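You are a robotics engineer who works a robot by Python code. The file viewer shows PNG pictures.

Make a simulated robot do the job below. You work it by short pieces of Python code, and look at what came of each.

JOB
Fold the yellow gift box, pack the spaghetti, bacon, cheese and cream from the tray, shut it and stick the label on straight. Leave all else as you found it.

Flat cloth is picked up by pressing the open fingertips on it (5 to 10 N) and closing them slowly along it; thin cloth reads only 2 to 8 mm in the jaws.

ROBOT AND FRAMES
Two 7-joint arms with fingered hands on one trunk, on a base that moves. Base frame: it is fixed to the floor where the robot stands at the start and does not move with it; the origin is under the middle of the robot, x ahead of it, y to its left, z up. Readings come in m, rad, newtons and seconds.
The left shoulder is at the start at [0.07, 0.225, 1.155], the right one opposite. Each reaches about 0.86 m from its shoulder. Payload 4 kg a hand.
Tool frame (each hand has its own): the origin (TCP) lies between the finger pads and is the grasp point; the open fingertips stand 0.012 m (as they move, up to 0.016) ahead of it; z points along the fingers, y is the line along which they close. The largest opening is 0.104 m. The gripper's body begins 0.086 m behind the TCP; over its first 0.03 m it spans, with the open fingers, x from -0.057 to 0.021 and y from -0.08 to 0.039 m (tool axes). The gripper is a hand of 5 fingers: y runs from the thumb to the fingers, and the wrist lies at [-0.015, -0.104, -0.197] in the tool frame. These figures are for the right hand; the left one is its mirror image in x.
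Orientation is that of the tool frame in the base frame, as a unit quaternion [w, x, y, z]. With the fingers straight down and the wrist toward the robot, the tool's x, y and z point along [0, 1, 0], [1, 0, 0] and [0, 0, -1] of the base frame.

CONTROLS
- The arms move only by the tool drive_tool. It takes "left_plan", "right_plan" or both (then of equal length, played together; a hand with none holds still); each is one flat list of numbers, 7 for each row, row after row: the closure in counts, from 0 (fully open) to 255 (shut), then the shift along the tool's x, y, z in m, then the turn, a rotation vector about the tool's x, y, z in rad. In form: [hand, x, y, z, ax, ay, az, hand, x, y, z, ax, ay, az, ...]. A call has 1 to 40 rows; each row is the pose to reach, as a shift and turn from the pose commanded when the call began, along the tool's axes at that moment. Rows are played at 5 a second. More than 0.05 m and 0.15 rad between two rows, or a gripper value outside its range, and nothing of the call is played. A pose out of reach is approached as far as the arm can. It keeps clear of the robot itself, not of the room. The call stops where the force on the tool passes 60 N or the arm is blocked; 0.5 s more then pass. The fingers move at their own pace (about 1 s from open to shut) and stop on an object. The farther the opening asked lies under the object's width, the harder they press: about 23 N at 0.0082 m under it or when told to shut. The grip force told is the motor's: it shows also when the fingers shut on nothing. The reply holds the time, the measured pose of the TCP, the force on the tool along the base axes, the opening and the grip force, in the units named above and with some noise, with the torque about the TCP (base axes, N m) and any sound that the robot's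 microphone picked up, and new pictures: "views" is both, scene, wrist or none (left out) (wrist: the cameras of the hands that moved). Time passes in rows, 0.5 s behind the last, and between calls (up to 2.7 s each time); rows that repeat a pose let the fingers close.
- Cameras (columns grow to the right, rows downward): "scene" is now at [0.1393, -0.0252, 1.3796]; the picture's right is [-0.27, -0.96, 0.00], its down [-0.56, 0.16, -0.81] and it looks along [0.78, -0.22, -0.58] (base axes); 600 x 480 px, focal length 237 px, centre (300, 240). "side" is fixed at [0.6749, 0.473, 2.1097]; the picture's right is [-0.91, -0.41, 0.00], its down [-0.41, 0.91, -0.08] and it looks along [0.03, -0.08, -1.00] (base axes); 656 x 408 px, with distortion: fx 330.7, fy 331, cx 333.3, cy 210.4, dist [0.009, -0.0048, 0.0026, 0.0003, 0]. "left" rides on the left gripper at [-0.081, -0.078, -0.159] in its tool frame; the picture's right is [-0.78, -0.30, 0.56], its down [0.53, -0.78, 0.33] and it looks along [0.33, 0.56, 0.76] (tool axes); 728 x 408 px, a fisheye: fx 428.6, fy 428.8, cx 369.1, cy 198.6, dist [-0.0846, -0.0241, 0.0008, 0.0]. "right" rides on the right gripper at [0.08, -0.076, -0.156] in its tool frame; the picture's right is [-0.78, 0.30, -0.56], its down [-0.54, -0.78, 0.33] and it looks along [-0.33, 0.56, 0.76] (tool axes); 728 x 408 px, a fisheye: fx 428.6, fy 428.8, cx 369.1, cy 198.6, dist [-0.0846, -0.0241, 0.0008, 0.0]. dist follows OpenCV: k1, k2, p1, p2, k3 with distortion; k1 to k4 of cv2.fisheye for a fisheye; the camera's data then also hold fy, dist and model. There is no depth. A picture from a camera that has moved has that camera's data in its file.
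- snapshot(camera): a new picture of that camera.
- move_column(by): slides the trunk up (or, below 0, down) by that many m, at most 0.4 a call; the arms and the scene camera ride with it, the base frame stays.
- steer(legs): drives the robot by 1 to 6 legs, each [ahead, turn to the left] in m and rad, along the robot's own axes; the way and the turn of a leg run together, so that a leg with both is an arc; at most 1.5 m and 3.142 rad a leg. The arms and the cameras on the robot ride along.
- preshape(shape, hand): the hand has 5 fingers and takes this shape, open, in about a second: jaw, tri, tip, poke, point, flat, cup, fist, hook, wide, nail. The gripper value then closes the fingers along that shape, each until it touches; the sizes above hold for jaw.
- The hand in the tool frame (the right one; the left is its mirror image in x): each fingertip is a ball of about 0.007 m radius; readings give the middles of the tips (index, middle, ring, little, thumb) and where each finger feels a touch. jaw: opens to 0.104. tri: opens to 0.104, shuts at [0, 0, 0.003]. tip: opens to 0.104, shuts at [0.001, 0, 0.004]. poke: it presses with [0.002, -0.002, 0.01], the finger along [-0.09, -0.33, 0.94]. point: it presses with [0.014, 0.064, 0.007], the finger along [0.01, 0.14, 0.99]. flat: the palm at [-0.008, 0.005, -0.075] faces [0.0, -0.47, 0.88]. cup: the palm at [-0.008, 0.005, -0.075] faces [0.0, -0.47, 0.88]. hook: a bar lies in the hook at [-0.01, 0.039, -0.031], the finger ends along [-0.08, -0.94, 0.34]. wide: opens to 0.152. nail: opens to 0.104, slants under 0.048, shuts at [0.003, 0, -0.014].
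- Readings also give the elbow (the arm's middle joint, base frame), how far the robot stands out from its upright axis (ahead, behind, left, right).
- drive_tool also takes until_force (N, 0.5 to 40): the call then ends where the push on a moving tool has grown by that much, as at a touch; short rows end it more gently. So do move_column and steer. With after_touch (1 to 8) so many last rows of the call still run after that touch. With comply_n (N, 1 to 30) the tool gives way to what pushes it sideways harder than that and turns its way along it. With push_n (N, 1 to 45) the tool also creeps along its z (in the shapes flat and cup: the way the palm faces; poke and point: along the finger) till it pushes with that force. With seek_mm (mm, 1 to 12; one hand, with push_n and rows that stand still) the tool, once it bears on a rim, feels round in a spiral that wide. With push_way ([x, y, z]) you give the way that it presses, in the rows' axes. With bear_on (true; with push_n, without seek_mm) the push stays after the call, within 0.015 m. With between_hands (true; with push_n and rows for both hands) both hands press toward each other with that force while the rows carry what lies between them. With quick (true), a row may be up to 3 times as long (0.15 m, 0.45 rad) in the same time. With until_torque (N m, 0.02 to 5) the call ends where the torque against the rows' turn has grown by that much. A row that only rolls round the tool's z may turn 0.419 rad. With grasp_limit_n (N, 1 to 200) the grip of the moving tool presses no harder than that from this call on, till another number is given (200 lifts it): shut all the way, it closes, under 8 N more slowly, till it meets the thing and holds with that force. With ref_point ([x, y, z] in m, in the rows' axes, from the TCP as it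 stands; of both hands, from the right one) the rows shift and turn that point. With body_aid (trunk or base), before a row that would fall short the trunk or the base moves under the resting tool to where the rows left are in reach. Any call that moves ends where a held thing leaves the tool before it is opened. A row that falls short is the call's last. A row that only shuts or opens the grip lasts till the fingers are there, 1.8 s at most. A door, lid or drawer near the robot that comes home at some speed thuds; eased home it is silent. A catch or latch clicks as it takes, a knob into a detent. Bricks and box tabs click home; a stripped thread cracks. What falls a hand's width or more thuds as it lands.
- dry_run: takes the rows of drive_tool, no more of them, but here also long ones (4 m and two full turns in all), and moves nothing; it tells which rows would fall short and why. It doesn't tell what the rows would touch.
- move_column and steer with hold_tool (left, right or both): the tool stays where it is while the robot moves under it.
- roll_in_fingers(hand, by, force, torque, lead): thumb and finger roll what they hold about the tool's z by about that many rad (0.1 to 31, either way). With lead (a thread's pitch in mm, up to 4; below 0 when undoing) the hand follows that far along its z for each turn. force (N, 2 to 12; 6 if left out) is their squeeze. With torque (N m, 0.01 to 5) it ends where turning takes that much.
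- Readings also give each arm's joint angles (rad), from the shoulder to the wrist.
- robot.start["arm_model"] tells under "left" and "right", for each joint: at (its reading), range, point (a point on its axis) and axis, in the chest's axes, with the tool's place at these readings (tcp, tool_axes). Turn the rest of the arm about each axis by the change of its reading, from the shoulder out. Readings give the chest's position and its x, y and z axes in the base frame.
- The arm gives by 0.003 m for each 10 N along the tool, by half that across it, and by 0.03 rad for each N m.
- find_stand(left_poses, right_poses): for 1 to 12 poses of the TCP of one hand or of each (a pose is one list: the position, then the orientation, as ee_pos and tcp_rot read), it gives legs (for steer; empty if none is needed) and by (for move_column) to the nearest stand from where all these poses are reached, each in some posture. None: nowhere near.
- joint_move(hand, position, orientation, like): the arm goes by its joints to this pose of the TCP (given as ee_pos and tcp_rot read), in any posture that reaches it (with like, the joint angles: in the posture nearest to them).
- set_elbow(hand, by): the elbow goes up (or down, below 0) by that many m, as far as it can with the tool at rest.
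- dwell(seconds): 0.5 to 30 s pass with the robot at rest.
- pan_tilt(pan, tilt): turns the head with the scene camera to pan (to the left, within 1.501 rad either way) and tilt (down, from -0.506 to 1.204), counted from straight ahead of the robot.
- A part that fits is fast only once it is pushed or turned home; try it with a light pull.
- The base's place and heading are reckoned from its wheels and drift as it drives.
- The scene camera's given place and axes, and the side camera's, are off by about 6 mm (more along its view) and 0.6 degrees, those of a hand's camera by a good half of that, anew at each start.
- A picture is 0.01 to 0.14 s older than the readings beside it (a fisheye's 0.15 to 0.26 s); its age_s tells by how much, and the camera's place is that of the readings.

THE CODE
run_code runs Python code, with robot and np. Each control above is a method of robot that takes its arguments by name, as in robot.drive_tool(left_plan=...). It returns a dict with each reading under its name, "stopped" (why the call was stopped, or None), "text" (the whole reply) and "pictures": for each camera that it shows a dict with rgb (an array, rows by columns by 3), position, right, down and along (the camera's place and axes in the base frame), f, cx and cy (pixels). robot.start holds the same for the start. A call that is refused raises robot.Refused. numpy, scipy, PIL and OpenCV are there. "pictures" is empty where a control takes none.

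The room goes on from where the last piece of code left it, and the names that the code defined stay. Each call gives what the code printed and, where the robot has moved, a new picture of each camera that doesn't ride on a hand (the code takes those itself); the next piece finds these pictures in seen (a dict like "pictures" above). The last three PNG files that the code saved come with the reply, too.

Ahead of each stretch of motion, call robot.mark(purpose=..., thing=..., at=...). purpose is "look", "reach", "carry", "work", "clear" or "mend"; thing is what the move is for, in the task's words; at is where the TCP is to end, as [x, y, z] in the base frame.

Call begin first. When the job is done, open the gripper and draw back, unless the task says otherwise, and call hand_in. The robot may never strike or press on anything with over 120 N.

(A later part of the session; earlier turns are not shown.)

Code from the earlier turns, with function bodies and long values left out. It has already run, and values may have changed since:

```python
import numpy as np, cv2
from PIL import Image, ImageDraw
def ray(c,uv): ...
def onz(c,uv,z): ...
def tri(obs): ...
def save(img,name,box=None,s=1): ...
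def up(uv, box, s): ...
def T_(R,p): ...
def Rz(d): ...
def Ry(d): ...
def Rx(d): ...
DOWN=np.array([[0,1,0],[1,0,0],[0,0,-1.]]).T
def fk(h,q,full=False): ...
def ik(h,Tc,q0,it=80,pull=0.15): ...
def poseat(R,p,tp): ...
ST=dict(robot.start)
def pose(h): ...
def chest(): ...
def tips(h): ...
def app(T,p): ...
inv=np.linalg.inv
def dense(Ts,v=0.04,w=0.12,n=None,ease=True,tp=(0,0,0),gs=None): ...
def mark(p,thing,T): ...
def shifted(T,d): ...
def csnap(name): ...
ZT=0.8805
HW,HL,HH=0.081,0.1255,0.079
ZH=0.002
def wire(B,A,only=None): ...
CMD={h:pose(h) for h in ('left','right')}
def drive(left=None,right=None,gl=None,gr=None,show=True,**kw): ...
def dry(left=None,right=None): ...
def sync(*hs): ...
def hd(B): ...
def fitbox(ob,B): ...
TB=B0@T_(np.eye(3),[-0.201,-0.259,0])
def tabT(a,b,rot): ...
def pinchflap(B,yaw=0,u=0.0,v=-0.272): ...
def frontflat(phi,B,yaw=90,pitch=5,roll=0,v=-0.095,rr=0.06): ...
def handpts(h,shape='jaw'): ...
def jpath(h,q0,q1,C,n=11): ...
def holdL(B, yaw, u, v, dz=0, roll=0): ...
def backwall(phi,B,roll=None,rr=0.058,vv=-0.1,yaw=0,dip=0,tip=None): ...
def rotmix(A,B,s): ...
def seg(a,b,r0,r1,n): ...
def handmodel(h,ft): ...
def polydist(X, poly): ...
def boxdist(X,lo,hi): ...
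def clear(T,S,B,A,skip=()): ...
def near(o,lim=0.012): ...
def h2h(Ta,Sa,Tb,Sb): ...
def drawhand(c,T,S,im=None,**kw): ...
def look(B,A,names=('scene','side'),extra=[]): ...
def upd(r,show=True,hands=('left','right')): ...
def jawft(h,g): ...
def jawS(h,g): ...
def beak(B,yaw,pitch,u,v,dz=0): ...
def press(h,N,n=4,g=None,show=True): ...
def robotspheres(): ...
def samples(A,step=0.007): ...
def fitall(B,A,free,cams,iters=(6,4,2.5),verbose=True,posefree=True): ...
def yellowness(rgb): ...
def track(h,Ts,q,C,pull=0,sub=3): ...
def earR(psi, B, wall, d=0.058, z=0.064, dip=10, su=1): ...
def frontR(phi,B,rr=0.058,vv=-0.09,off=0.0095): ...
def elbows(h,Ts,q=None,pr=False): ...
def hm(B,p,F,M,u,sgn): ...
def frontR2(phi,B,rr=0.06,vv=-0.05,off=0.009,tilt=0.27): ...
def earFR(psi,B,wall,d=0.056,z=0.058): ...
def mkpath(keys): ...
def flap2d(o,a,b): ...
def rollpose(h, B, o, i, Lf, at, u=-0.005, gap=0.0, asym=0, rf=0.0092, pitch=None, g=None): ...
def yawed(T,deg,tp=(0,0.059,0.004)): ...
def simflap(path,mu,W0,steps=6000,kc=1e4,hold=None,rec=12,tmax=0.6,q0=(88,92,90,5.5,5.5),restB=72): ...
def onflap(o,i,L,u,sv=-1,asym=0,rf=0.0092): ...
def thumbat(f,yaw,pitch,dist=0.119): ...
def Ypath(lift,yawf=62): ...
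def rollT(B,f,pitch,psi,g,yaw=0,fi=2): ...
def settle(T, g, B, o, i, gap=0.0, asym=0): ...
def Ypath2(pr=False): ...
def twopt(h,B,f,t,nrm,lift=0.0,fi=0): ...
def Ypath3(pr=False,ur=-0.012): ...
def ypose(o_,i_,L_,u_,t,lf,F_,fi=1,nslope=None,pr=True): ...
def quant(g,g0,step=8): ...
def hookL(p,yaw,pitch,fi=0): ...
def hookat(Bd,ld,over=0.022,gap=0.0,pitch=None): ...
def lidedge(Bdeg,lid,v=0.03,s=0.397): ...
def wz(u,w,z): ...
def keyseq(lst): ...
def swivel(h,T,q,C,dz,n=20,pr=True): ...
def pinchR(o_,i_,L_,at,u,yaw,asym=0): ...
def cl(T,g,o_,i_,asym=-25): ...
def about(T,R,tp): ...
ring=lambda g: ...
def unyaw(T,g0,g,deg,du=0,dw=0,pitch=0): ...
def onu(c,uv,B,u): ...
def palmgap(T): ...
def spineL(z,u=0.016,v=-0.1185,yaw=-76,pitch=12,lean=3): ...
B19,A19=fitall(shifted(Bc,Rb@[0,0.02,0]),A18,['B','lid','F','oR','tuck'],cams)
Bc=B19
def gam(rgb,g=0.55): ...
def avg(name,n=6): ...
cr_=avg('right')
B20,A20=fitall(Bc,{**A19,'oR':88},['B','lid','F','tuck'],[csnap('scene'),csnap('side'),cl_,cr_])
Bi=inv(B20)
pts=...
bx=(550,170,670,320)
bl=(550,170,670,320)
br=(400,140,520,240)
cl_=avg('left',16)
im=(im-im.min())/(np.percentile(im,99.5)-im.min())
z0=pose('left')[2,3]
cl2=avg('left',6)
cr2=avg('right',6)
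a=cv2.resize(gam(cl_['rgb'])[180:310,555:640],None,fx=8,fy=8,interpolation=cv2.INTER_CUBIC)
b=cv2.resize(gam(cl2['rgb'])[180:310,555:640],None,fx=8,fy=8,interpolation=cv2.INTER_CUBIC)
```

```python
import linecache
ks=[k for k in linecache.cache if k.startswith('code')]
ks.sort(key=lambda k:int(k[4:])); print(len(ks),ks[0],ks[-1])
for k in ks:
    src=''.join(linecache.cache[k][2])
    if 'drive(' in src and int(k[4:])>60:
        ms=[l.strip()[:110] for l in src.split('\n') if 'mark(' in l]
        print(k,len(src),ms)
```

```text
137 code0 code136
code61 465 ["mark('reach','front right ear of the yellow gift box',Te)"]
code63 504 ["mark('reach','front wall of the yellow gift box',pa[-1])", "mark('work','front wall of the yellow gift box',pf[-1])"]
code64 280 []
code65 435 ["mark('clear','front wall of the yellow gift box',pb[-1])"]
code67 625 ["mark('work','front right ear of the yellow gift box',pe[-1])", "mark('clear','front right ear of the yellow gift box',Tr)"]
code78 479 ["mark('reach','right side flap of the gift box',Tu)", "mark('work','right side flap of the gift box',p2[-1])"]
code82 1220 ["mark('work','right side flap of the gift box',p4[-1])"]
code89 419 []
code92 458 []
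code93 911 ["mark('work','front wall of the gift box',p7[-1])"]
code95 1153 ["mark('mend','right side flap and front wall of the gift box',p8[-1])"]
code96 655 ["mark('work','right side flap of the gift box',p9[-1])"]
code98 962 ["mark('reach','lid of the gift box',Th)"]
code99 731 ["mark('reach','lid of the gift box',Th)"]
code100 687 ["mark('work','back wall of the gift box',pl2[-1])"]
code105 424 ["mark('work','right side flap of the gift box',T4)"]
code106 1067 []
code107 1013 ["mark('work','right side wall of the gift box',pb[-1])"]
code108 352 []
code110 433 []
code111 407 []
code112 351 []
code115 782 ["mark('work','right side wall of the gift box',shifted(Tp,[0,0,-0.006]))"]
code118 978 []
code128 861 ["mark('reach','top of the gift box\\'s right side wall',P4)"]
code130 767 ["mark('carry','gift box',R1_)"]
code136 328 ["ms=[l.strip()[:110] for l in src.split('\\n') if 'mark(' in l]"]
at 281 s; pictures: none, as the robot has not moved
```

```python
cams=[csnap(n) for n in ('scene','side','left','right')]
B21,A21=fitall(B20,{**A20,'oR':89,'iR':180},['B','lid','F','tuck','eFL','eBL'],cams); Bc=B21; Bi=inv(Bc)
Bw=tabT(0.128,0.19,25.35); print(Bw[:3,3],hd(Bw))
AW={'B':90,'F':88,'lid':0,'tuck':4,'oR':89,'iR':180,'eFR':90,'eBR':90}
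def LH(p,yaw=-90,pitch=45,g=230,fi=0,lean=0,B=None):
    B=Bw if B is None else B
    return B@poseat(Rz(yaw+90)@Rx(-pitch)@Ry(-lean)@Rz(-90)@DOWN,p,jawft('left',g)[fi])
def forced(T,S,B,su,cur):
    # ear angle that the hand forces (spheres that lie on the ear's outer side)
    X=app(inv(B)@T,S[:,:3]); best=(cur,-1,0)
    du=-(X[:,0]-su*HW)*su; dv=X[:,1]-0.1225; d=np.hypot(du,dv); a=np.degrees(np.arctan2(du,dv)); a=np.where(a<-100,a+360,a)
    top=np.interp(d,[0,0.0525,0.0765],[0.078,0.0745,0.062])
    for j in range(len(X)):
        r=S[j,3]; dz=max(X[j,2]-top[j],0); dd=max(d[j]-0.0765,0)
        if dz*dz+dd*dd>=r*r or a[j]>cur+25: continue
        re=np.sqrt(r*r-dz*dz-dd*dd)+0.0016; f=a[j]+np.degrees(np.arcsin(min(1,re/d[j])))
        if f>best[0]: best=(f,j,d[j])
    return best
def earsim(Ts,g,B,eB=0,eF=0,pr=True):
    S=jawS('left',g); mB,mF=eB,eF; rB,rF=eB,eF; cB,cF=eB,eF
    for k,(Ta,Tb) in enumerate(zip(Ts,Ts[1:])):
        for T in dense([Ta,Tb],n=5,ease=False):
            fb=forced(T,S,B,1,cB); ff=forced(T,S,B,-1,cF)
            def step(su,cur,rest):
                X=forced(T,S,B,su,cur)
                if X[1]>=0: return X
                c=cur
                while c>rest:
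                    c=max(rest,c-2); X=forced(T,S,B,su,c)
                    if X[1]>=0: return X
                return (c,-1,0)
            fb=step(1,cB,rB); ff=step(-1,cF,rF); cB,cF=fb[0],ff[0]; rB=max(rB,cB-58); rF=max(rF,cF-58)
        if pr: print(k,app(inv(B),app(Tb,S[0,:3])).round(3),'eB %.0f(%d,%.3f) eF %.0f(%d,%.3f)'%(fb+ff),near(clear(Tb,S,B,{**AW,'eBL':cB,'eFL':cF},skip=('eBL','eFL')),0.012))
    print('rest',rB,rF)
gE=225
KE=[LH([0.104,0.27,0.12],-90,45,gE),LH([0.099,0.185,0.052],-90,48,gE),LH([0.060,0.182,0.050],-90,48,gE),LH([0.022,0.160,0.050],-88,48,gE),LH([0.002,0.125,0.050],-85,48,gE),LH([0.006,0.087,0.050],-80,48,gE)]
pe=dense([KE[0],KE[1]],v=0.03,ease=False)+dense(KE[1:],v=0.02,tp=jawft('left',gE)[0])
earsim([KE[0]]+pe,gE,Bw)
```

```text
fit [ 0.6219 -0.1177 -6.9805] {'B': (92.6, 0.7), 'lid': (-0.5, 1.3), 'F': (83.4, 0.4), 'tuck': (-3.9, 1.5), 'eFL': (-8.9, 2.2), 'eBL': (7.2, 1.3)} n [134, 68, 20, 72] med 0.98
[ 0.6443 -0.0676  0.8805] 29.999999999999996
0 [0.103 0.249 0.103] eB 0(-1,0.000) eF 0(-1,0.000) 
1 [0.102 0.227 0.086] eB 0(-1,0.000) eF 0(-1,0.000) 
2 [0.1   0.206 0.069] eB 0(-1,0.000) eF 0(-1,0.000) 
3 [0.099 0.185 0.052] eB 0(-1,0.000) eF 0(-1,0.000) 
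4 [0.091 0.186 0.051] eB 0(-1,0.000) eF 0(-1,0.000) 
5 [0.076 0.185 0.05 ] eB 13(1,0.066) eF 0(-1,0.000) 
6 [0.059 0.182 0.05 ] eB 28(0,0.063) eF 0(-1,0.000) 
7 [0.042 0.176 0.05 ] eB 44(0,0.066) eF 0(-1,0.000) 
8 [0.027 0.166 0.05 ] eB 58(0,0.069) eF 0(-1,0.000) 
9 [0.018 0.152 0.05 ] eB 72(0,0.070) eF 0(-1,0.000) 
10 [0.009 0.137 0.05 ] eB 85(0,0.074) eF 0(-1,0.000) 
11 [0.001 0.122 0.05 ] eB 97(9,0.063) eF 0(-1,0.000) 
12 [0.    0.106 0.05 ] eB 112(18,0.049) eF 0(-1,0.000) 
13 [0.004 0.093 0.05 ] eB 127(18,0.050) eF 0(-1,0.000) 
14 [0.006 0.087 0.05 ] eB 134(27,0.034) eF 0(-1,0.000) 
rest 75.98196057938799 0
at 281 s; pictures: none, as the robot has not moved
```

```python
KE=[LH([0.104,0.27,0.12],-90,45,gE),LH([0.099,0.185,0.052],-90,48,gE),LH([0.060,0.182,0.050],-90,48,gE),LH([0.024,0.160,0.050],-88,48,gE),LH([0.004,0.125,0.050],-85,48,gE),LH([0.004,0.091,0.050],-80,48,gE)]
KT=[KE[-1],LH([-0.02,0.125,0.085],-80,45,gE),LH([-0.07,0.16,0.112],-78,42,gE),LH([-0.125,0.172,0.09],-75,42,gE),LH([-0.142,0.172,0.052],-75,42,gE)]
KF=[KT[-1],LH([-0.10,0.174,0.05],-75,44,gE),LH([-0.062,0.166,0.05],-78,46,gE),LH([-0.036,0.145,0.05],-82,48,gE),LH([-0.027,0.118,0.05],-86,48,gE),LH([-0.030,0.094,0.05],-88,48,gE)]
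tpE=jawft('left',gE)[0]
pB=dense(KE[1:],v=0.022,tp=tpE); pT=dense(KT,v=0.04,tp=tpE); pF=dense(KF,v=0.022,tp=tpE)
print(len(pB),len(pT),len(pF))
earsim([KE[1]]+pB+pT+pF,gE,Bw)
def show(h,Ts,q=None,C=None,pull=0.01):
    C=chest() if C is None else C; q=np.array(ST[h+'_joint angles']) if q is None else q
    for T in Ts:
        q,e,m=ik(h,inv(C)@T,q,50,pull); pp=app(C,fk(h,q,True)[1])
        print(T[:3,3].round(3),q.round(2),'e%.3f m%.2f'%(e,m),'elb',pp[3].round(2),'wr',pp[5].round(2))
    return q
show('left',KE+KT[1:]+KF[1:])
```

```text
10 8 10
0 [0.09  0.186 0.051] eB 1(1,0.067) eF 0(-1,0.000) 
1 [0.074 0.185 0.05 ] eB 15(1,0.066) eF 0(-1,0.000) 
2 [0.056 0.181 0.05 ] eB 31(0,0.063) eF 0(-1,0.000) 
3 [0.038 0.173 0.05 ] eB 48(0,0.066) eF 0(-1,0.000) 
4 [0.024 0.161 0.05 ] eB 63(0,0.068) eF 0(-1,0.000) 
5 [0.015 0.144 0.05 ] eB 79(0,0.069) eF 0(-1,0.000) 
6 [0.006 0.128 0.05 ] eB 92(0,0.076) eF 0(-1,0.000) 
7 [0.001 0.111 0.05 ] eB 107(18,0.048) eF 0(-1,0.000) 
8 [0.003 0.097 0.05 ] eB 121(18,0.049) eF 0(-1,0.000) 
9 [0.004 0.091 0.05 ] eB 128(18,0.051) eF 0(-1,0.000) 
10 [-0.001  0.102  0.062] eB 114(18,0.052) eF 0(-1,0.000) 
11 [-0.015  0.121  0.081] eB 70(-1,0.000) eF 0(-1,0.000) 
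12 [-0.039  0.139  0.099] eB 70(-1,0.000) eF 0(-1,0.000) 
13 [-0.066  0.158  0.112] eB 70(-1,0.000) eF 0(-1,0.000) 
14 [-0.1    0.169  0.105] eB 70(-1,0.000) eF 0(-1,0.000) 
15 [-0.128  0.172  0.086] eB 70(-1,0.000) eF 0(-1,0.000) 
16 [-0.139  0.173  0.064] eB 70(-1,0.000) eF 0(-1,0.000) 
17 [-0.142  0.172  0.052] eB 70(-1,0.000) eF 0(-1,0.000) 
18 [-0.133  0.173  0.051] eB 70(-1,0.000) eF 1(27,0.073) 
19 [-0.115  0.175  0.05 ] eB 70(-1,0.000) eF 14(27,0.075) 
20 [-0.095  0.174  0.05 ] eB 70(-1,0.000) eF 28(27,0.079) 
21 [-0.075  0.171  0.05 ] eB 70(-1,0.000) eF 40(18,0.069) 
22 [-0.057  0.163  0.05 ] eB 70(-1,0.000) eF 56(18,0.074) 
23 [-0.041  0.15   0.05 ] eB 70(-1,0.000) eF 70(9,0.064) 
24 [-0.03   0.135  0.05 ] eB 82(18,0.081) eF 86(0,0.052) 
25 [-0.027  0.114  0.05 ] eB 99(18,0.075) eF 108(0,0.055) 
26 [-0.028  0.1    0.05 ] eB 110(18,0.079) eF 122(0,0.057) 
27 [-0.03   0.094  0.05 ] eB 112(18,0.082) eF 128(0,0.058) 
rest 69.54871495325723 69.66231261689416
[0.598 0.233 0.995] [ 1.18  1.32 -2.01  1.79  0.57  0.71  0.45] e0.000 m0.55 elb [0.32 0.54 1.28] wr [0.5  0.42 1.06]
[0.636 0.156 0.926] [ 0.97  0.99 -1.91  1.57  0.79  0.74  0.23] e0.000 m0.66 elb [0.39 0.49 1.21] wr [0.54 0.35 0.98]
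[0.604 0.134 0.924] [ 0.88  1.02 -1.84  1.68  0.82  0.67  0.1 ] e0.000 m0.73 elb [0.37 0.5  1.2 ] wr [0.51 0.33 0.98]
[0.583 0.097 0.924] [ 0.74  0.99 -1.72  1.78  0.96  0.57 -0.11] e0.000 m0.73 elb [0.36 0.49 1.18] wr [0.48 0.29 0.98]
[0.583 0.057 0.924] [ 0.6   0.91 -1.56  1.83  1.15  0.47 -0.37] e0.000 m0.69 elb [0.35 0.48 1.15] wr [0.47 0.24 0.98]
[0.599 0.027 0.924] [ 0.46  0.81 -1.37  1.82  1.38  0.38 -0.67] e0.000 m0.69 elb [0.34 0.45 1.11] wr [0.47 0.2  0.98]
[0.561 0.045 0.96 ] [ 0.33  0.93 -1.24  2.06  1.74  0.3  -1.07] e0.000 m0.45 elb [0.3  0.48 1.13] wr [0.43 0.22 1.03]
[0.499 0.05  0.988] [ 0.29  1.04 -1.34  2.31  2.06  0.47 -1.45] e0.000 m0.21 elb [0.28 0.5  1.15] wr [0.37 0.22 1.06]
[0.445 0.033 0.966] [ 0.12  0.97 -1.4   2.31  1.89  0.62 -1.5 ] e0.000 m0.20 elb [0.26 0.49 1.12] wr [0.31 0.19 1.04]
[0.43  0.024 0.928] [ 0.05  0.9  -1.41  2.19  1.72  0.62 -1.38] e0.000 m0.33 elb [0.24 0.47 1.1 ] wr [0.29 0.18 1.  ]
[0.466 0.047 0.925] [ 0.11  0.95 -1.36  2.13  1.61  0.57 -1.17] e0.000 m0.38 elb [0.25 0.48 1.12] wr [0.33 0.21 0.99]
[0.503 0.059 0.925] [ 0.21  0.97 -1.34  2.05  1.43  0.49 -0.89] e0.000 m0.47 elb [0.27 0.49 1.13] wr [0.37 0.23 0.99]
[0.537 0.054 0.924] [ 0.34  0.94 -1.38  1.94  1.23  0.44 -0.6 ] e0.000 m0.57 elb [0.3  0.48 1.13] wr [0.42 0.23 0.98]
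[0.56  0.035 0.924] [ 0.46  0.88 -1.43  1.87  1.13  0.39 -0.44] e0.000 m0.64 elb [0.33 0.47 1.12] wr [0.45 0.22 0.98]
[0.57  0.013 0.924] [ 0.5   0.82 -1.44  1.83  1.1   0.35 -0.41] e0.000 m0.68 elb [0.35 0.45 1.12] wr [0.47 0.2  0.98]
at 281 s; pictures: none, as the robot has not moved
```

```python
sync(); Bc=B20; Bi=inv(Bc); Rb=Bc[:3,:3]
AC={**AW,'B':92,'F':85}
L0=CMD['left']; R0_=CMD['right']
L1=shifted(L0,Rb@[-0.003,0.008,0.055])
L2=T_(rotmix(L0[:3,:3],KE[0][:3,:3],0.45),app(Bc,[-0.02,0.08,0.165]))
Ls=dense([L0,L1,L2,KE[0]],v=0.04,w=0.12)
def frontR_(B,v,z,wall=88,yaw=0): 
    a=np.radians(wall); return B@T_(Rz(yaw)@DOWN,[-HW-(z-ZH)/np.tan(a),v,z])
RF=frontR_(Bc,-0.02,0.046,85)
R1=T_(Rb@Ry(6)@Rb.T@R0_[:3,:3],R0_[:3,3]+Rb@[-0.012,0,0.035])
R2=T_(Rb@Ry(14)@Rb.T@R0_[:3,:3],app(Bc,[-0.04,-0.121,0.102]))
R3=T_(rotmix(R2[:3,:3],RF[:3,:3],0.55),app(Bc,[-0.07,-0.075,0.125]))
R4=shifted(RF,Rb@[-0.004,0,0.065])
Rs,gr_=dense([R0_,R1,R2,R3,R4,RF],v=0.03,w=0.135,gs=[150]*6)
Rs=[R0_]*3+Rs; gr_=[200,150,150]+gr_
n=len(Rs); Ls=Ls+[Ls[-1]]*0
print(len(Ls),n)
Ls=dense([L0,L1,L2,KE[0]],n=n-4)+[KE[0]]*4
for Tl,Tr,g in zip(Ls,Rs,gr_):
    Sl=jawS('left',gE); Sr=jawS('right',g)
    print(app(Bi,Tl[:3,3]).round(3),app(Bi,Tr[:3,3]).round(3),'h2h %.3f'%h2h(Tl,Sl,Tr,Sr),'| L',near(clear(Tl,Sl,Bc,AC),0.008),'| R',near(clear(Tr,Sr,Bc,AC),0.008))
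rr=dry(left=Ls,right=Rs); elbows('right',Rs); elbows('left',Ls)
```

```text
16 22
[ 0.018 -0.121  0.104] [-0.016 -0.123  0.017] h2h 0.006 | L dR:5(31) lid:5(53) | R floor:-3(0) iR:-0(45) table:1(0) oR:2(46) eFR:3(46)
[ 0.016 -0.117  0.134] [-0.016 -0.123  0.017] h2h 0.014 | L dR:5(31) lid:6(53) | R floor:-4(0) iR:-0(45) table:-0(0) oR:2(46) eFR:3(46)
[ 0.013 -0.107  0.145] [-0.016 -0.123  0.017] h2h 0.017 | L lid:8(31) dR:8(31) | R floor:-4(0) iR:-0(45) table:-0(0) oR:2(46) eFR:3(46)
[ 0.009 -0.086  0.152] [-0.021 -0.123  0.029] h2h 0.015 | L  | R 
[ 0.003 -0.054  0.157] [-0.028 -0.123  0.053] h2h 0.018 | L  | R 
[-0.004 -0.017  0.161] [-0.035 -0.122  0.086] h2h 0.039 | L  | R 
[-0.011  0.022  0.164] [-0.041 -0.12   0.104] h2h 0.068 | L  | R 
[-0.017  0.06   0.165] [-0.046 -0.117  0.11 ] h2h 0.098 | L  | R 
[-0.022  0.093  0.165] [-0.051 -0.111  0.115] h2h 0.126 | L  | R 
[-0.026  0.124  0.164] [-0.056 -0.104  0.119] h2h 0.153 | L  | R 
[-0.031  0.156  0.161] [-0.06  -0.095  0.122] h2h 0.178 | L  | R 
[-0.035  0.187  0.156] [-0.065 -0.087  0.124] h2h 0.202 | L  | R 
[-0.039  0.218  0.151] [-0.069 -0.078  0.125] h2h 0.228 | L  | R 
[-0.044  0.25   0.144] [-0.073 -0.069  0.125] h2h 0.254 | L  | R 
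[-0.047  0.281  0.135] [-0.077 -0.056  0.124] h2h 0.278 | L  | R 
[-0.051  0.312  0.126] [-0.082 -0.042  0.122] h2h 0.301 | L  | R 
[-0.053  0.334  0.118] [-0.086 -0.03   0.119] h2h 0.305 | L  | R 
[-0.054  0.343  0.115] [-0.088 -0.022  0.115] h2h 0.295 | L  | R 
[-0.054  0.343  0.115] [-0.089 -0.02   0.108] h2h 0.284 | L  | R 
[-0.054  0.343  0.115] [-0.087 -0.02   0.083] h2h 0.275 | L  | R 
[-0.054  0.343  0.115] [-0.086 -0.02   0.057] h2h 0.268 | L  | R 
[-0.054  0.343  0.115] [-0.085 -0.02   0.046] h2h 0.266 | L  | R 
dry: every row is in reach
left fingertips at the last pose, as now bent (base frame): [[0.595, 0.23, 0.987], [0.608, 0.241, 0.986], [0.622, 0.25, 0.989], [0.63, 0.264, 0.998], [0.599, 0.239, 0.986]]
right fingertips at the last pose, as now bent (base frame): [[0.544, -0.12, 0.922], [0.544, -0.137, 0.922], [0.545, -0.153, 0.925], [0.546, -0.169, 0.938], [0.523, -0.123, 0.922]]
right elbow end [ 0.229 -0.347  1.02 ] forearm-table [163, 163, 163, 177, 203, 239, 259, 264, 268, 272, 276, 276, 274, 270, 261, 251, 242, 236, 233, 230, 218, 210] q [-0.06  0.42 -0.66  2.3  -0.19 -1.56  0.85] m 0.21
left elbow end [0.328 0.54  1.289] forearm-table [220, 250, 258, 259, 258, 255, 251, 245, 238, 230, 220, 209, 197, 183, 167, 150, 137, 132, 132, 132, 132, 132] q [ 1.34  1.29 -2.22  1.8   0.66  0.74  0.39] m 0.35
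at 281 s; pictures: scene, side
```

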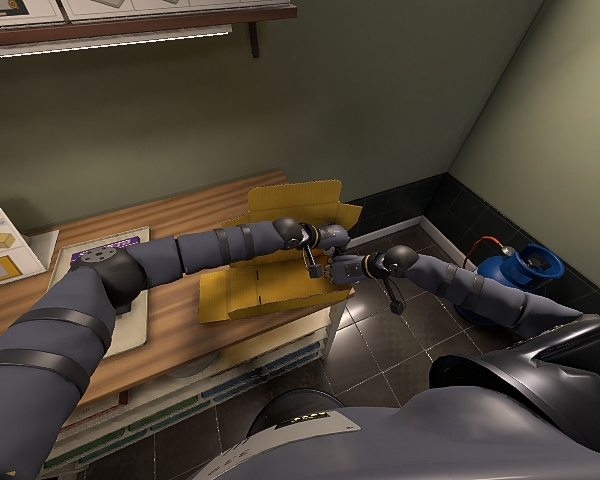

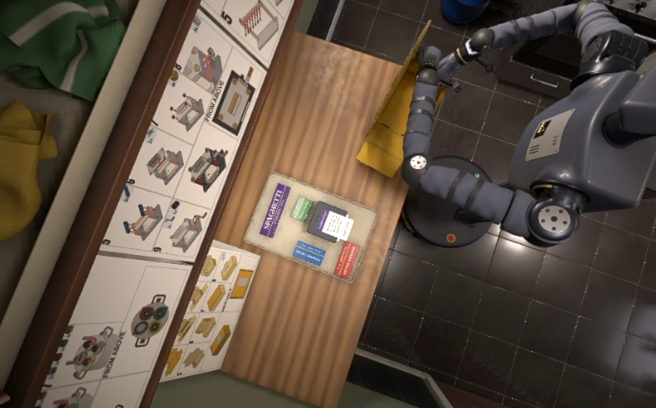

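```python
Rl=[shifted(R0_,Rb@[0,0,z]) for z in (0.001,0.004,0.008)]
Rs,gr_=dense([Rl[-1],R1,R2,R3,R4,RF],v=0.03,w=0.135,gs=[150]*6)
Rs=Rl+Rs; gr_=[215,170,150]+gr_; n=len(Rs)
Lh=Ls[:6]; Ls=Lh+dense([Lh[-1],L2,KE[0]],n=n-6,ease=False)
rr=dry(left=Ls,right=Rs)
if 'every row' in rr['text']:
    mark('reach','front wall of the gift box',RF)
    r=drive(left=Ls,gl=[255,255]+[gE]*(n-2),right=Rs,gr=gr_,grasp_limit_n=200)
    cams=[csnap(n_) for n_ in ('scene','side','left','right')]
    B22,A22=fitall(B21,{**AC,'eFL':0,'eBL':0},['B','lid','F','tuck','eFL','eBL'],cams)
    print(app(inv(B22),tips('right')).round(3)); print(np.array(ST['left_fingertips']))
    look(B22,A22,('scene','side','left','right'))
```

```text
dry: every row is in reach
left fingertips at the last pose, as now bent (base frame): [[0.595, 0.23, 0.987], [0.608, 0.241, 0.986], [0.622, 0.25, 0.989], [0.63, 0.264, 0.998], [0.599, 0.239, 0.986]]
right fingertips at the last pose, as now bent (base frame): [[0.544, -0.12, 0.922], [0.544, -0.137, 0.922], [0.545, -0.153, 0.925], [0.546, -0.169, 0.938], [0.523, -0.123, 0.922]]
t 285.6 stopped: None
  left [0.6006 0.234  0.9882] F [0.1, -0.6, 0.5] M [-0.01, 0.02, -0.02] gap 0.0125 gf 0.0 q [ 1.25  1.31 -2.1   1.8   0.59  0.69  0.43]
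  right [ 0.5329 -0.1236  0.9241] F [0.2, -0.3, 0.8] M [-0.02, 0.01, 0.0] gap 0.0402 gf 0.1 q [-0.07  0.39 -0.66  2.3  -0.22 -1.57  0.83]
  > left joints allow a turn about the tool's z of: [4.014, -1.571]
  > right joints allow a turn about the tool's z of: [1.047, -4.887]
  > stops so far: 1
  err left [ 0.0026  0.0013 -0.0069] 0.034
  err right [ 0.0008  0.0025 -0.0024] 0.01
fit [ 0.6182 -0.1152 -5.4418] {'B': (92.3, 0.3), 'lid': (-2.3, 0.5), 'F': (84.8, 0.4), 'tuck': (4.2, 0.5), 'eFL': (-1.7, 0.4), 'eBL': (0.9, 0.5)} n [148, 235, 214, 85] med 0.43
[[-0.057 -0.01   0.039]
 [-0.056 -0.028  0.04 ]
 [-0.056 -0.045  0.043]
 [-0.053 -0.06   0.055]
 [-0.113 -0.016  0.041]]
[[-0.0062  0.0129  0.0044]
 [ 0.0108  0.0128  0.0034]
 [ 0.028   0.0145  0.0001]
 [ 0.0416  0.0165 -0.012 ]
 [-0.0008 -0.0142  0.0025]]
at 286 s; pictures: scene, side, left.png, right.png, a.png
```

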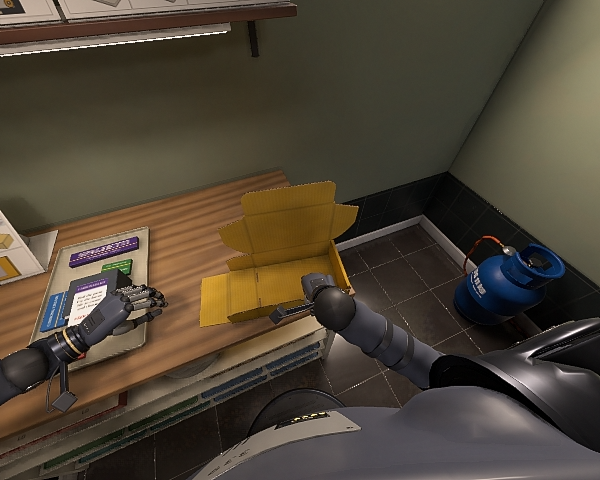

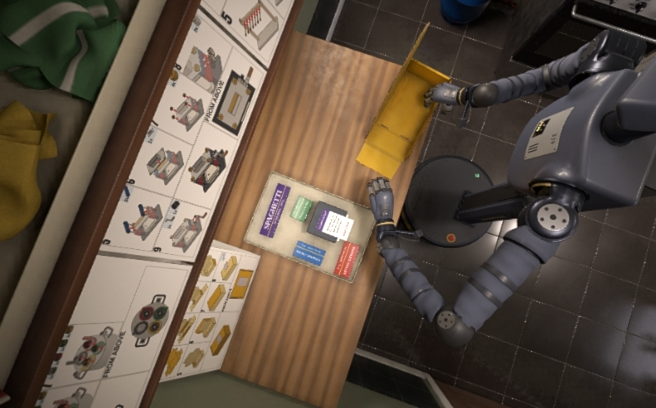

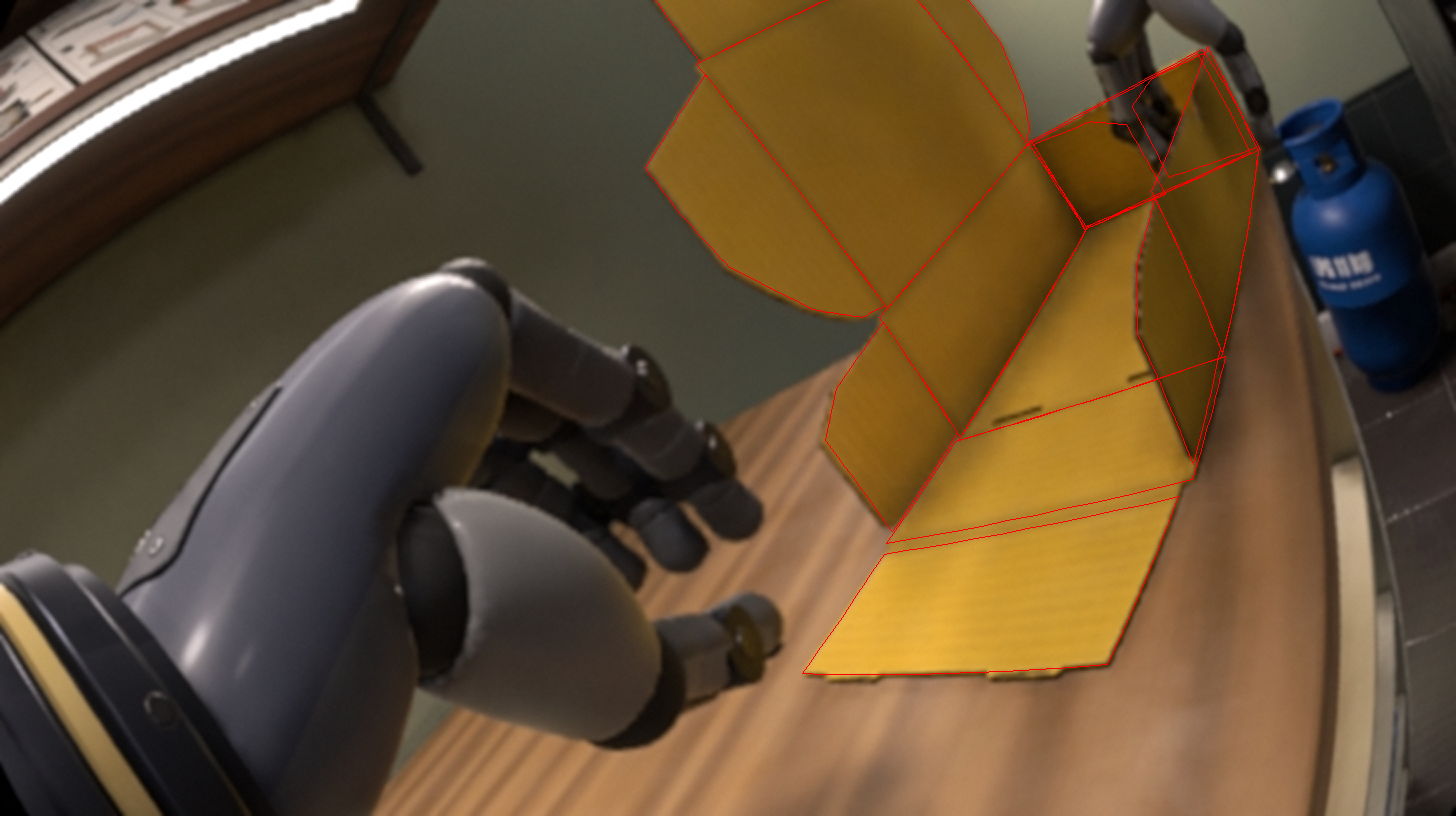

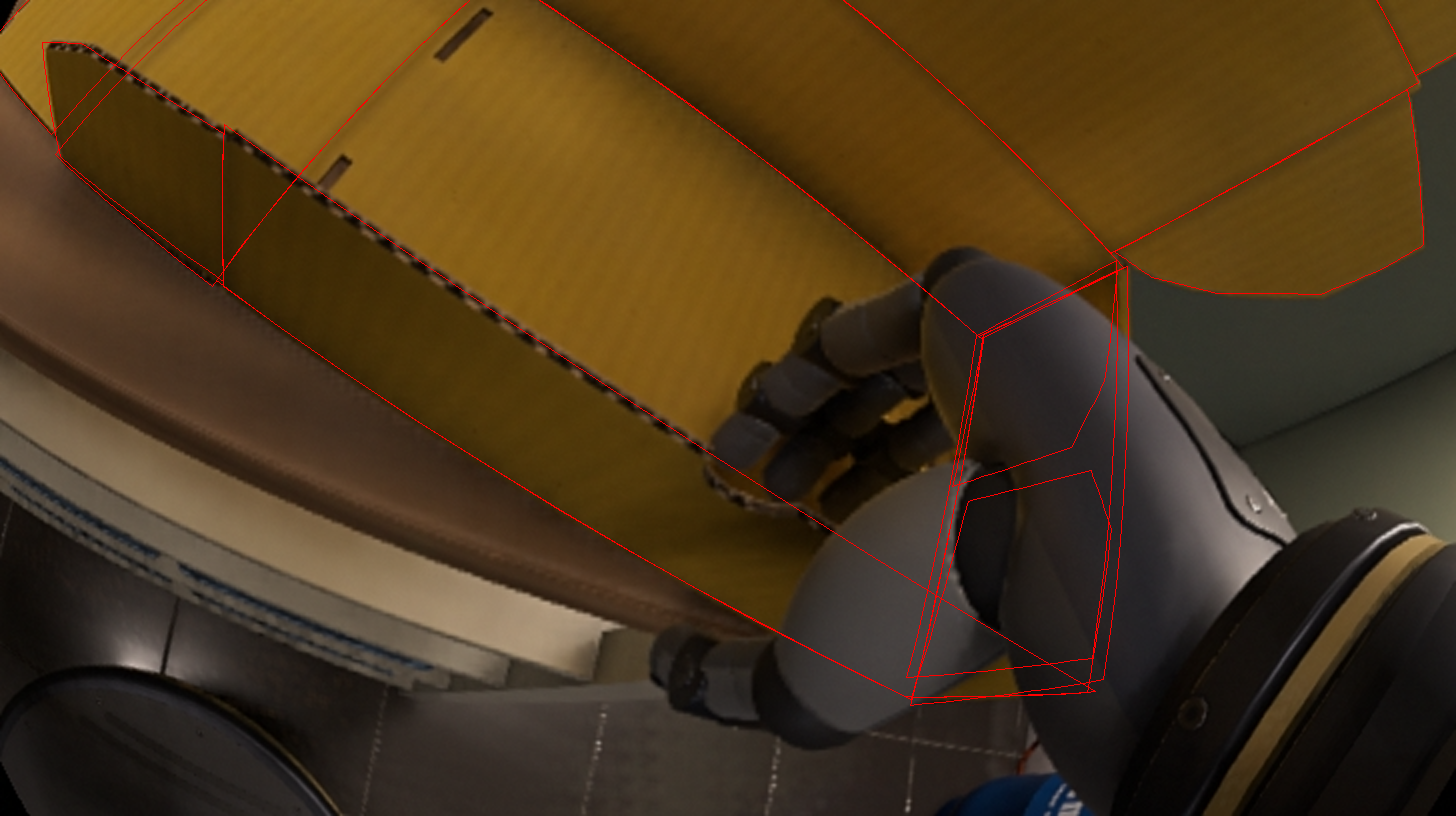

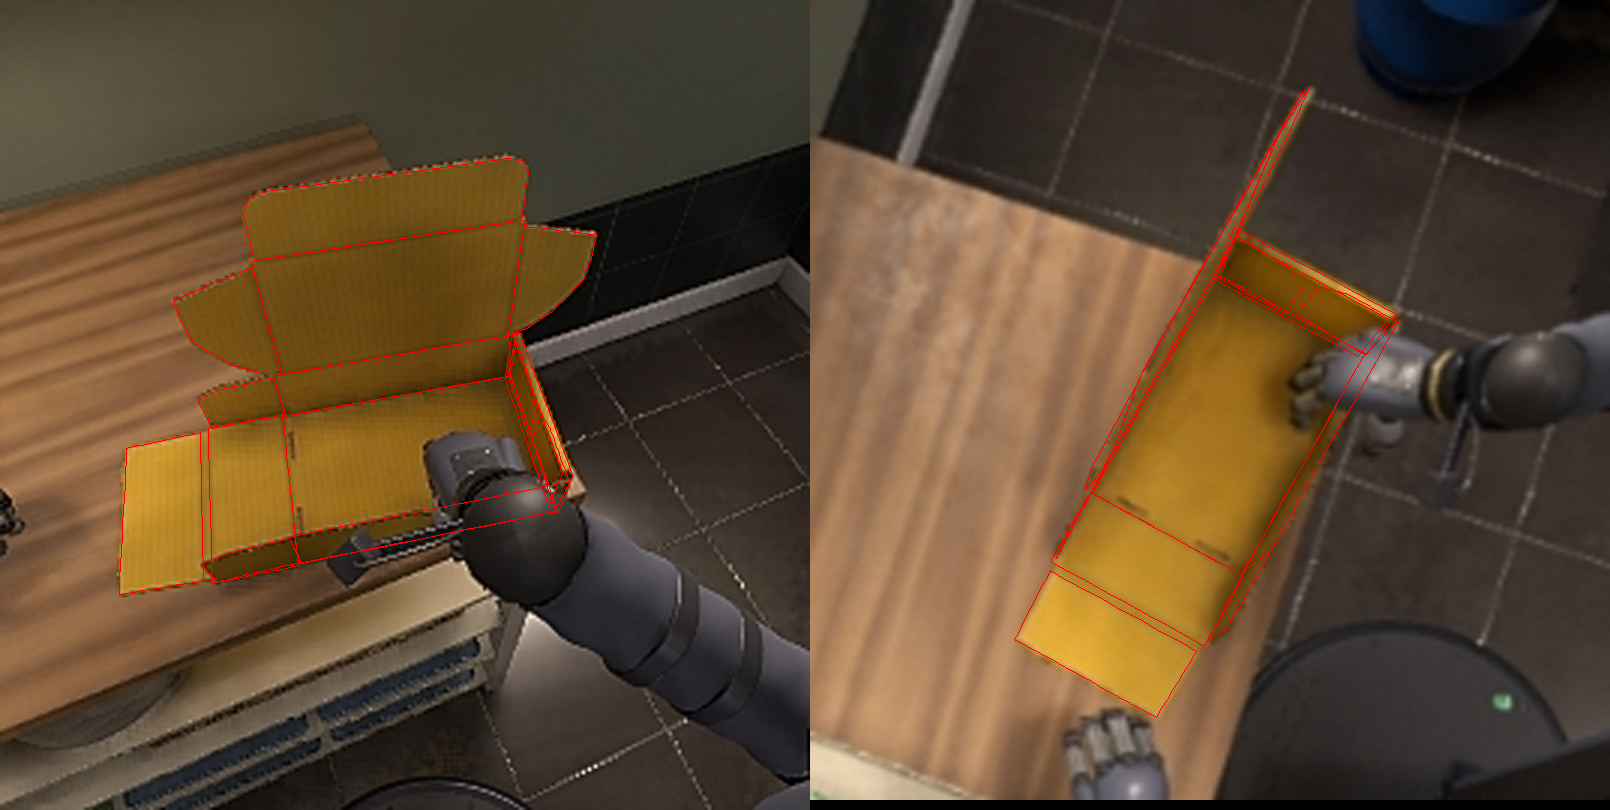

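```python
Bc=B22; sync()
Hrel=inv(Bc)@CMD['right']; RW=Bw@Hrel
cen=app(inv(Hrel),[0,0,0])
Rs=dense([CMD['right'],RW],v=0.02,w=0.07,tp=cen)
LW=LH([-0.14,0.19,0.115],-76,42,gE)
Ls=dense([CMD['left'],LW],n=len(Rs))
SR=jawS('right',245)
for Tl,Tr in zip(Ls,Rs):
    Bt=Tr@inv(Hrel); print(app(inv(TB),Bt[:3,3]).round(3),round(hd(Bt),1),'h2h %.3f'%h2h(Tl,jawS('left',gE),Tr,SR),near(clear(Tl,jawS('left',gE),Bt,A22),0.02))
rr=dry(left=Ls,right=Rs); elbows('right',Rs); elbows('left',Ls)
if 'every row' in rr['text']:
    r=drive(right=[CMD['right']],gr=255)
    print(ST['right_fingertips'])
    if not r['stopped'] and r['right_finger_gap']>0.0005 or 'right_touch' in r:
        mark('carry','gift box',RW)
        r=drive(left=Ls,right=Rs)
        cams=[csnap(n_) for n_ in ('scene','side','left','right')]
        B23,A23=fitall(Bw,A22,['B','lid','F','tuck','eFL','eBL','oL'],cams,iters=(9,6,4,2.5))
        print(app(inv(B23),tips('right')).round(3))
        look(B23,A23,('scene','side','left','right'))
```

```text
[0.1   0.147 0.   ] -3.7 h2h 0.255 
[0.102 0.151 0.   ] -0.5 h2h 0.237 
[0.105 0.156 0.   ] 3.3 h2h 0.217 
[0.109 0.161 0.   ] 7.1 h2h 0.197 
[0.112 0.166 0.   ] 10.9 h2h 0.177 
[0.115 0.171 0.   ] 14.8 h2h 0.159 
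[0.118 0.175 0.   ] 18.6 h2h 0.142 
[0.122 0.18  0.   ] 22.4 h2h 0.128 
[0.125 0.185 0.   ] 26.2 h2h 0.116 
[0.127 0.189 0.   ] 28.9 h2h 0.111 
[0.128 0.19  0.   ] 30.0 h2h 0.109 
dry: every row is in reach
left fingertips at the last pose, as now bent (base frame): [[0.424, 0.03, 0.996], [0.436, 0.042, 0.996], [0.447, 0.055, 1.0], [0.453, 0.07, 1.01], [0.414, 0.049, 0.979]]
right fingertips at the last pose, as now bent (base frame): [[0.602, -0.106, 0.921], [0.61, -0.121, 0.921], [0.619, -0.136, 0.925], [0.629, -0.147, 0.937], [0.555, -0.14, 0.922]]
right elbow end [ 0.291 -0.41   1.057] forearm-table [207, 206, 204, 202, 200, 198, 196, 194, 191, 190, 189] q [ 0.15  0.63 -0.64  2.17  0.4  -1.23  0.35] m 0.35
left elbow end [0.318 0.497 1.159] forearm-table [132, 133, 136, 142, 151, 163, 177, 193, 211, 223, 229] q [ 0.52  1.02 -1.91  2.42  1.86  0.86 -1.42] m 0.1
t 287.5 stopped: None
  right [ 0.5329 -0.1232  0.9246] F [-0.7, 1.0, 0.5] M [-0.07, 0.01, 0.07] gap 0.0014 gf 22.5 q [-0.07  0.39 -0.66  2.3  -0.22 -1.57  0.83]
  > left_mean force: [-0.09, 0.04, -0.07]
  > right_mean force: [0.0, 0.06, 0.24]
  > right_touch: [[0.0055, -0.0014, 0.004], [-0.011, -0.0017, 0.0032], [-0.0286, -0.002, 0.0008], [-0.0429, -0.0034, -0.0129], [0.0, -0.0049, 0.0022]]
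  > right joints allow a turn about the tool's z of: [1.047, -4.887]
  > stops so far: 1
  err right [0.     0.0004 0.0005] 0.003
[[0.0068, 0.0028, 0.0034], [-0.011, 0.0041, 0.0044], [-0.0283, 0.0036, 0.0014], [-0.043, 0.003, -0.0123], [-0.0006, -0.0093, 0.0037]]
t 290.1 stopped: None
  left [0.4191 0.0435 0.9901] F [-0.4, -0.7, 0.0] M [-0.02, 0.02, -0.04] gap 0.0125 gf 0.0 q [ 0.6   1.02 -2.    2.43  1.85  0.91 -1.4 ]
  right [ 0.5808 -0.1247  0.9259] F [0.1, -0.3, 0.3] M [0.05, -0.04, -0.07] gap 0.0 gf 23.3 q [ 0.14  0.63 -0.62  2.18  0.4  -1.24  0.34]
  > right_touch: [[0.0055, -0.0001, 0.0037], [-0.0091, -0.004, 0.0045], [-0.0258, -0.0092, -0.0014], -, [-0.0005, -0.0033, 0.0017]]
  > left joints allow a turn about the tool's z of: [1.571, -1.047]
  > right joints allow a turn about the tool's z of: [1.571, -3.84]
  > stops so far: 1
  err left [-0.004   0.0027 -0.0007] 0.002
  err right [ 0.0011 -0.0008  0.0018] 0.003
fit [ 0.655  -0.0908 14.3331] {'B': (90.8, 0.4), 'lid': (-0.1, 0.8), 'F': (86.3, 0.4), 'tuck': (1.7, 1.1), 'eFL': (-1.9, 0.7), 'eBL': (1.5, 0.7), 'oL': (1.6, 0.4)} n [135, 282, 140, 65] med 0.81
[[-0.078 -0.01   0.041]
 [-0.076 -0.024  0.042]
 [-0.076 -0.041  0.046]
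 [-0.068 -0.055  0.059]
 [-0.089 -0.016  0.043]]
at 290 s; pictures: scene, side, left.png, right.png, a.png
```

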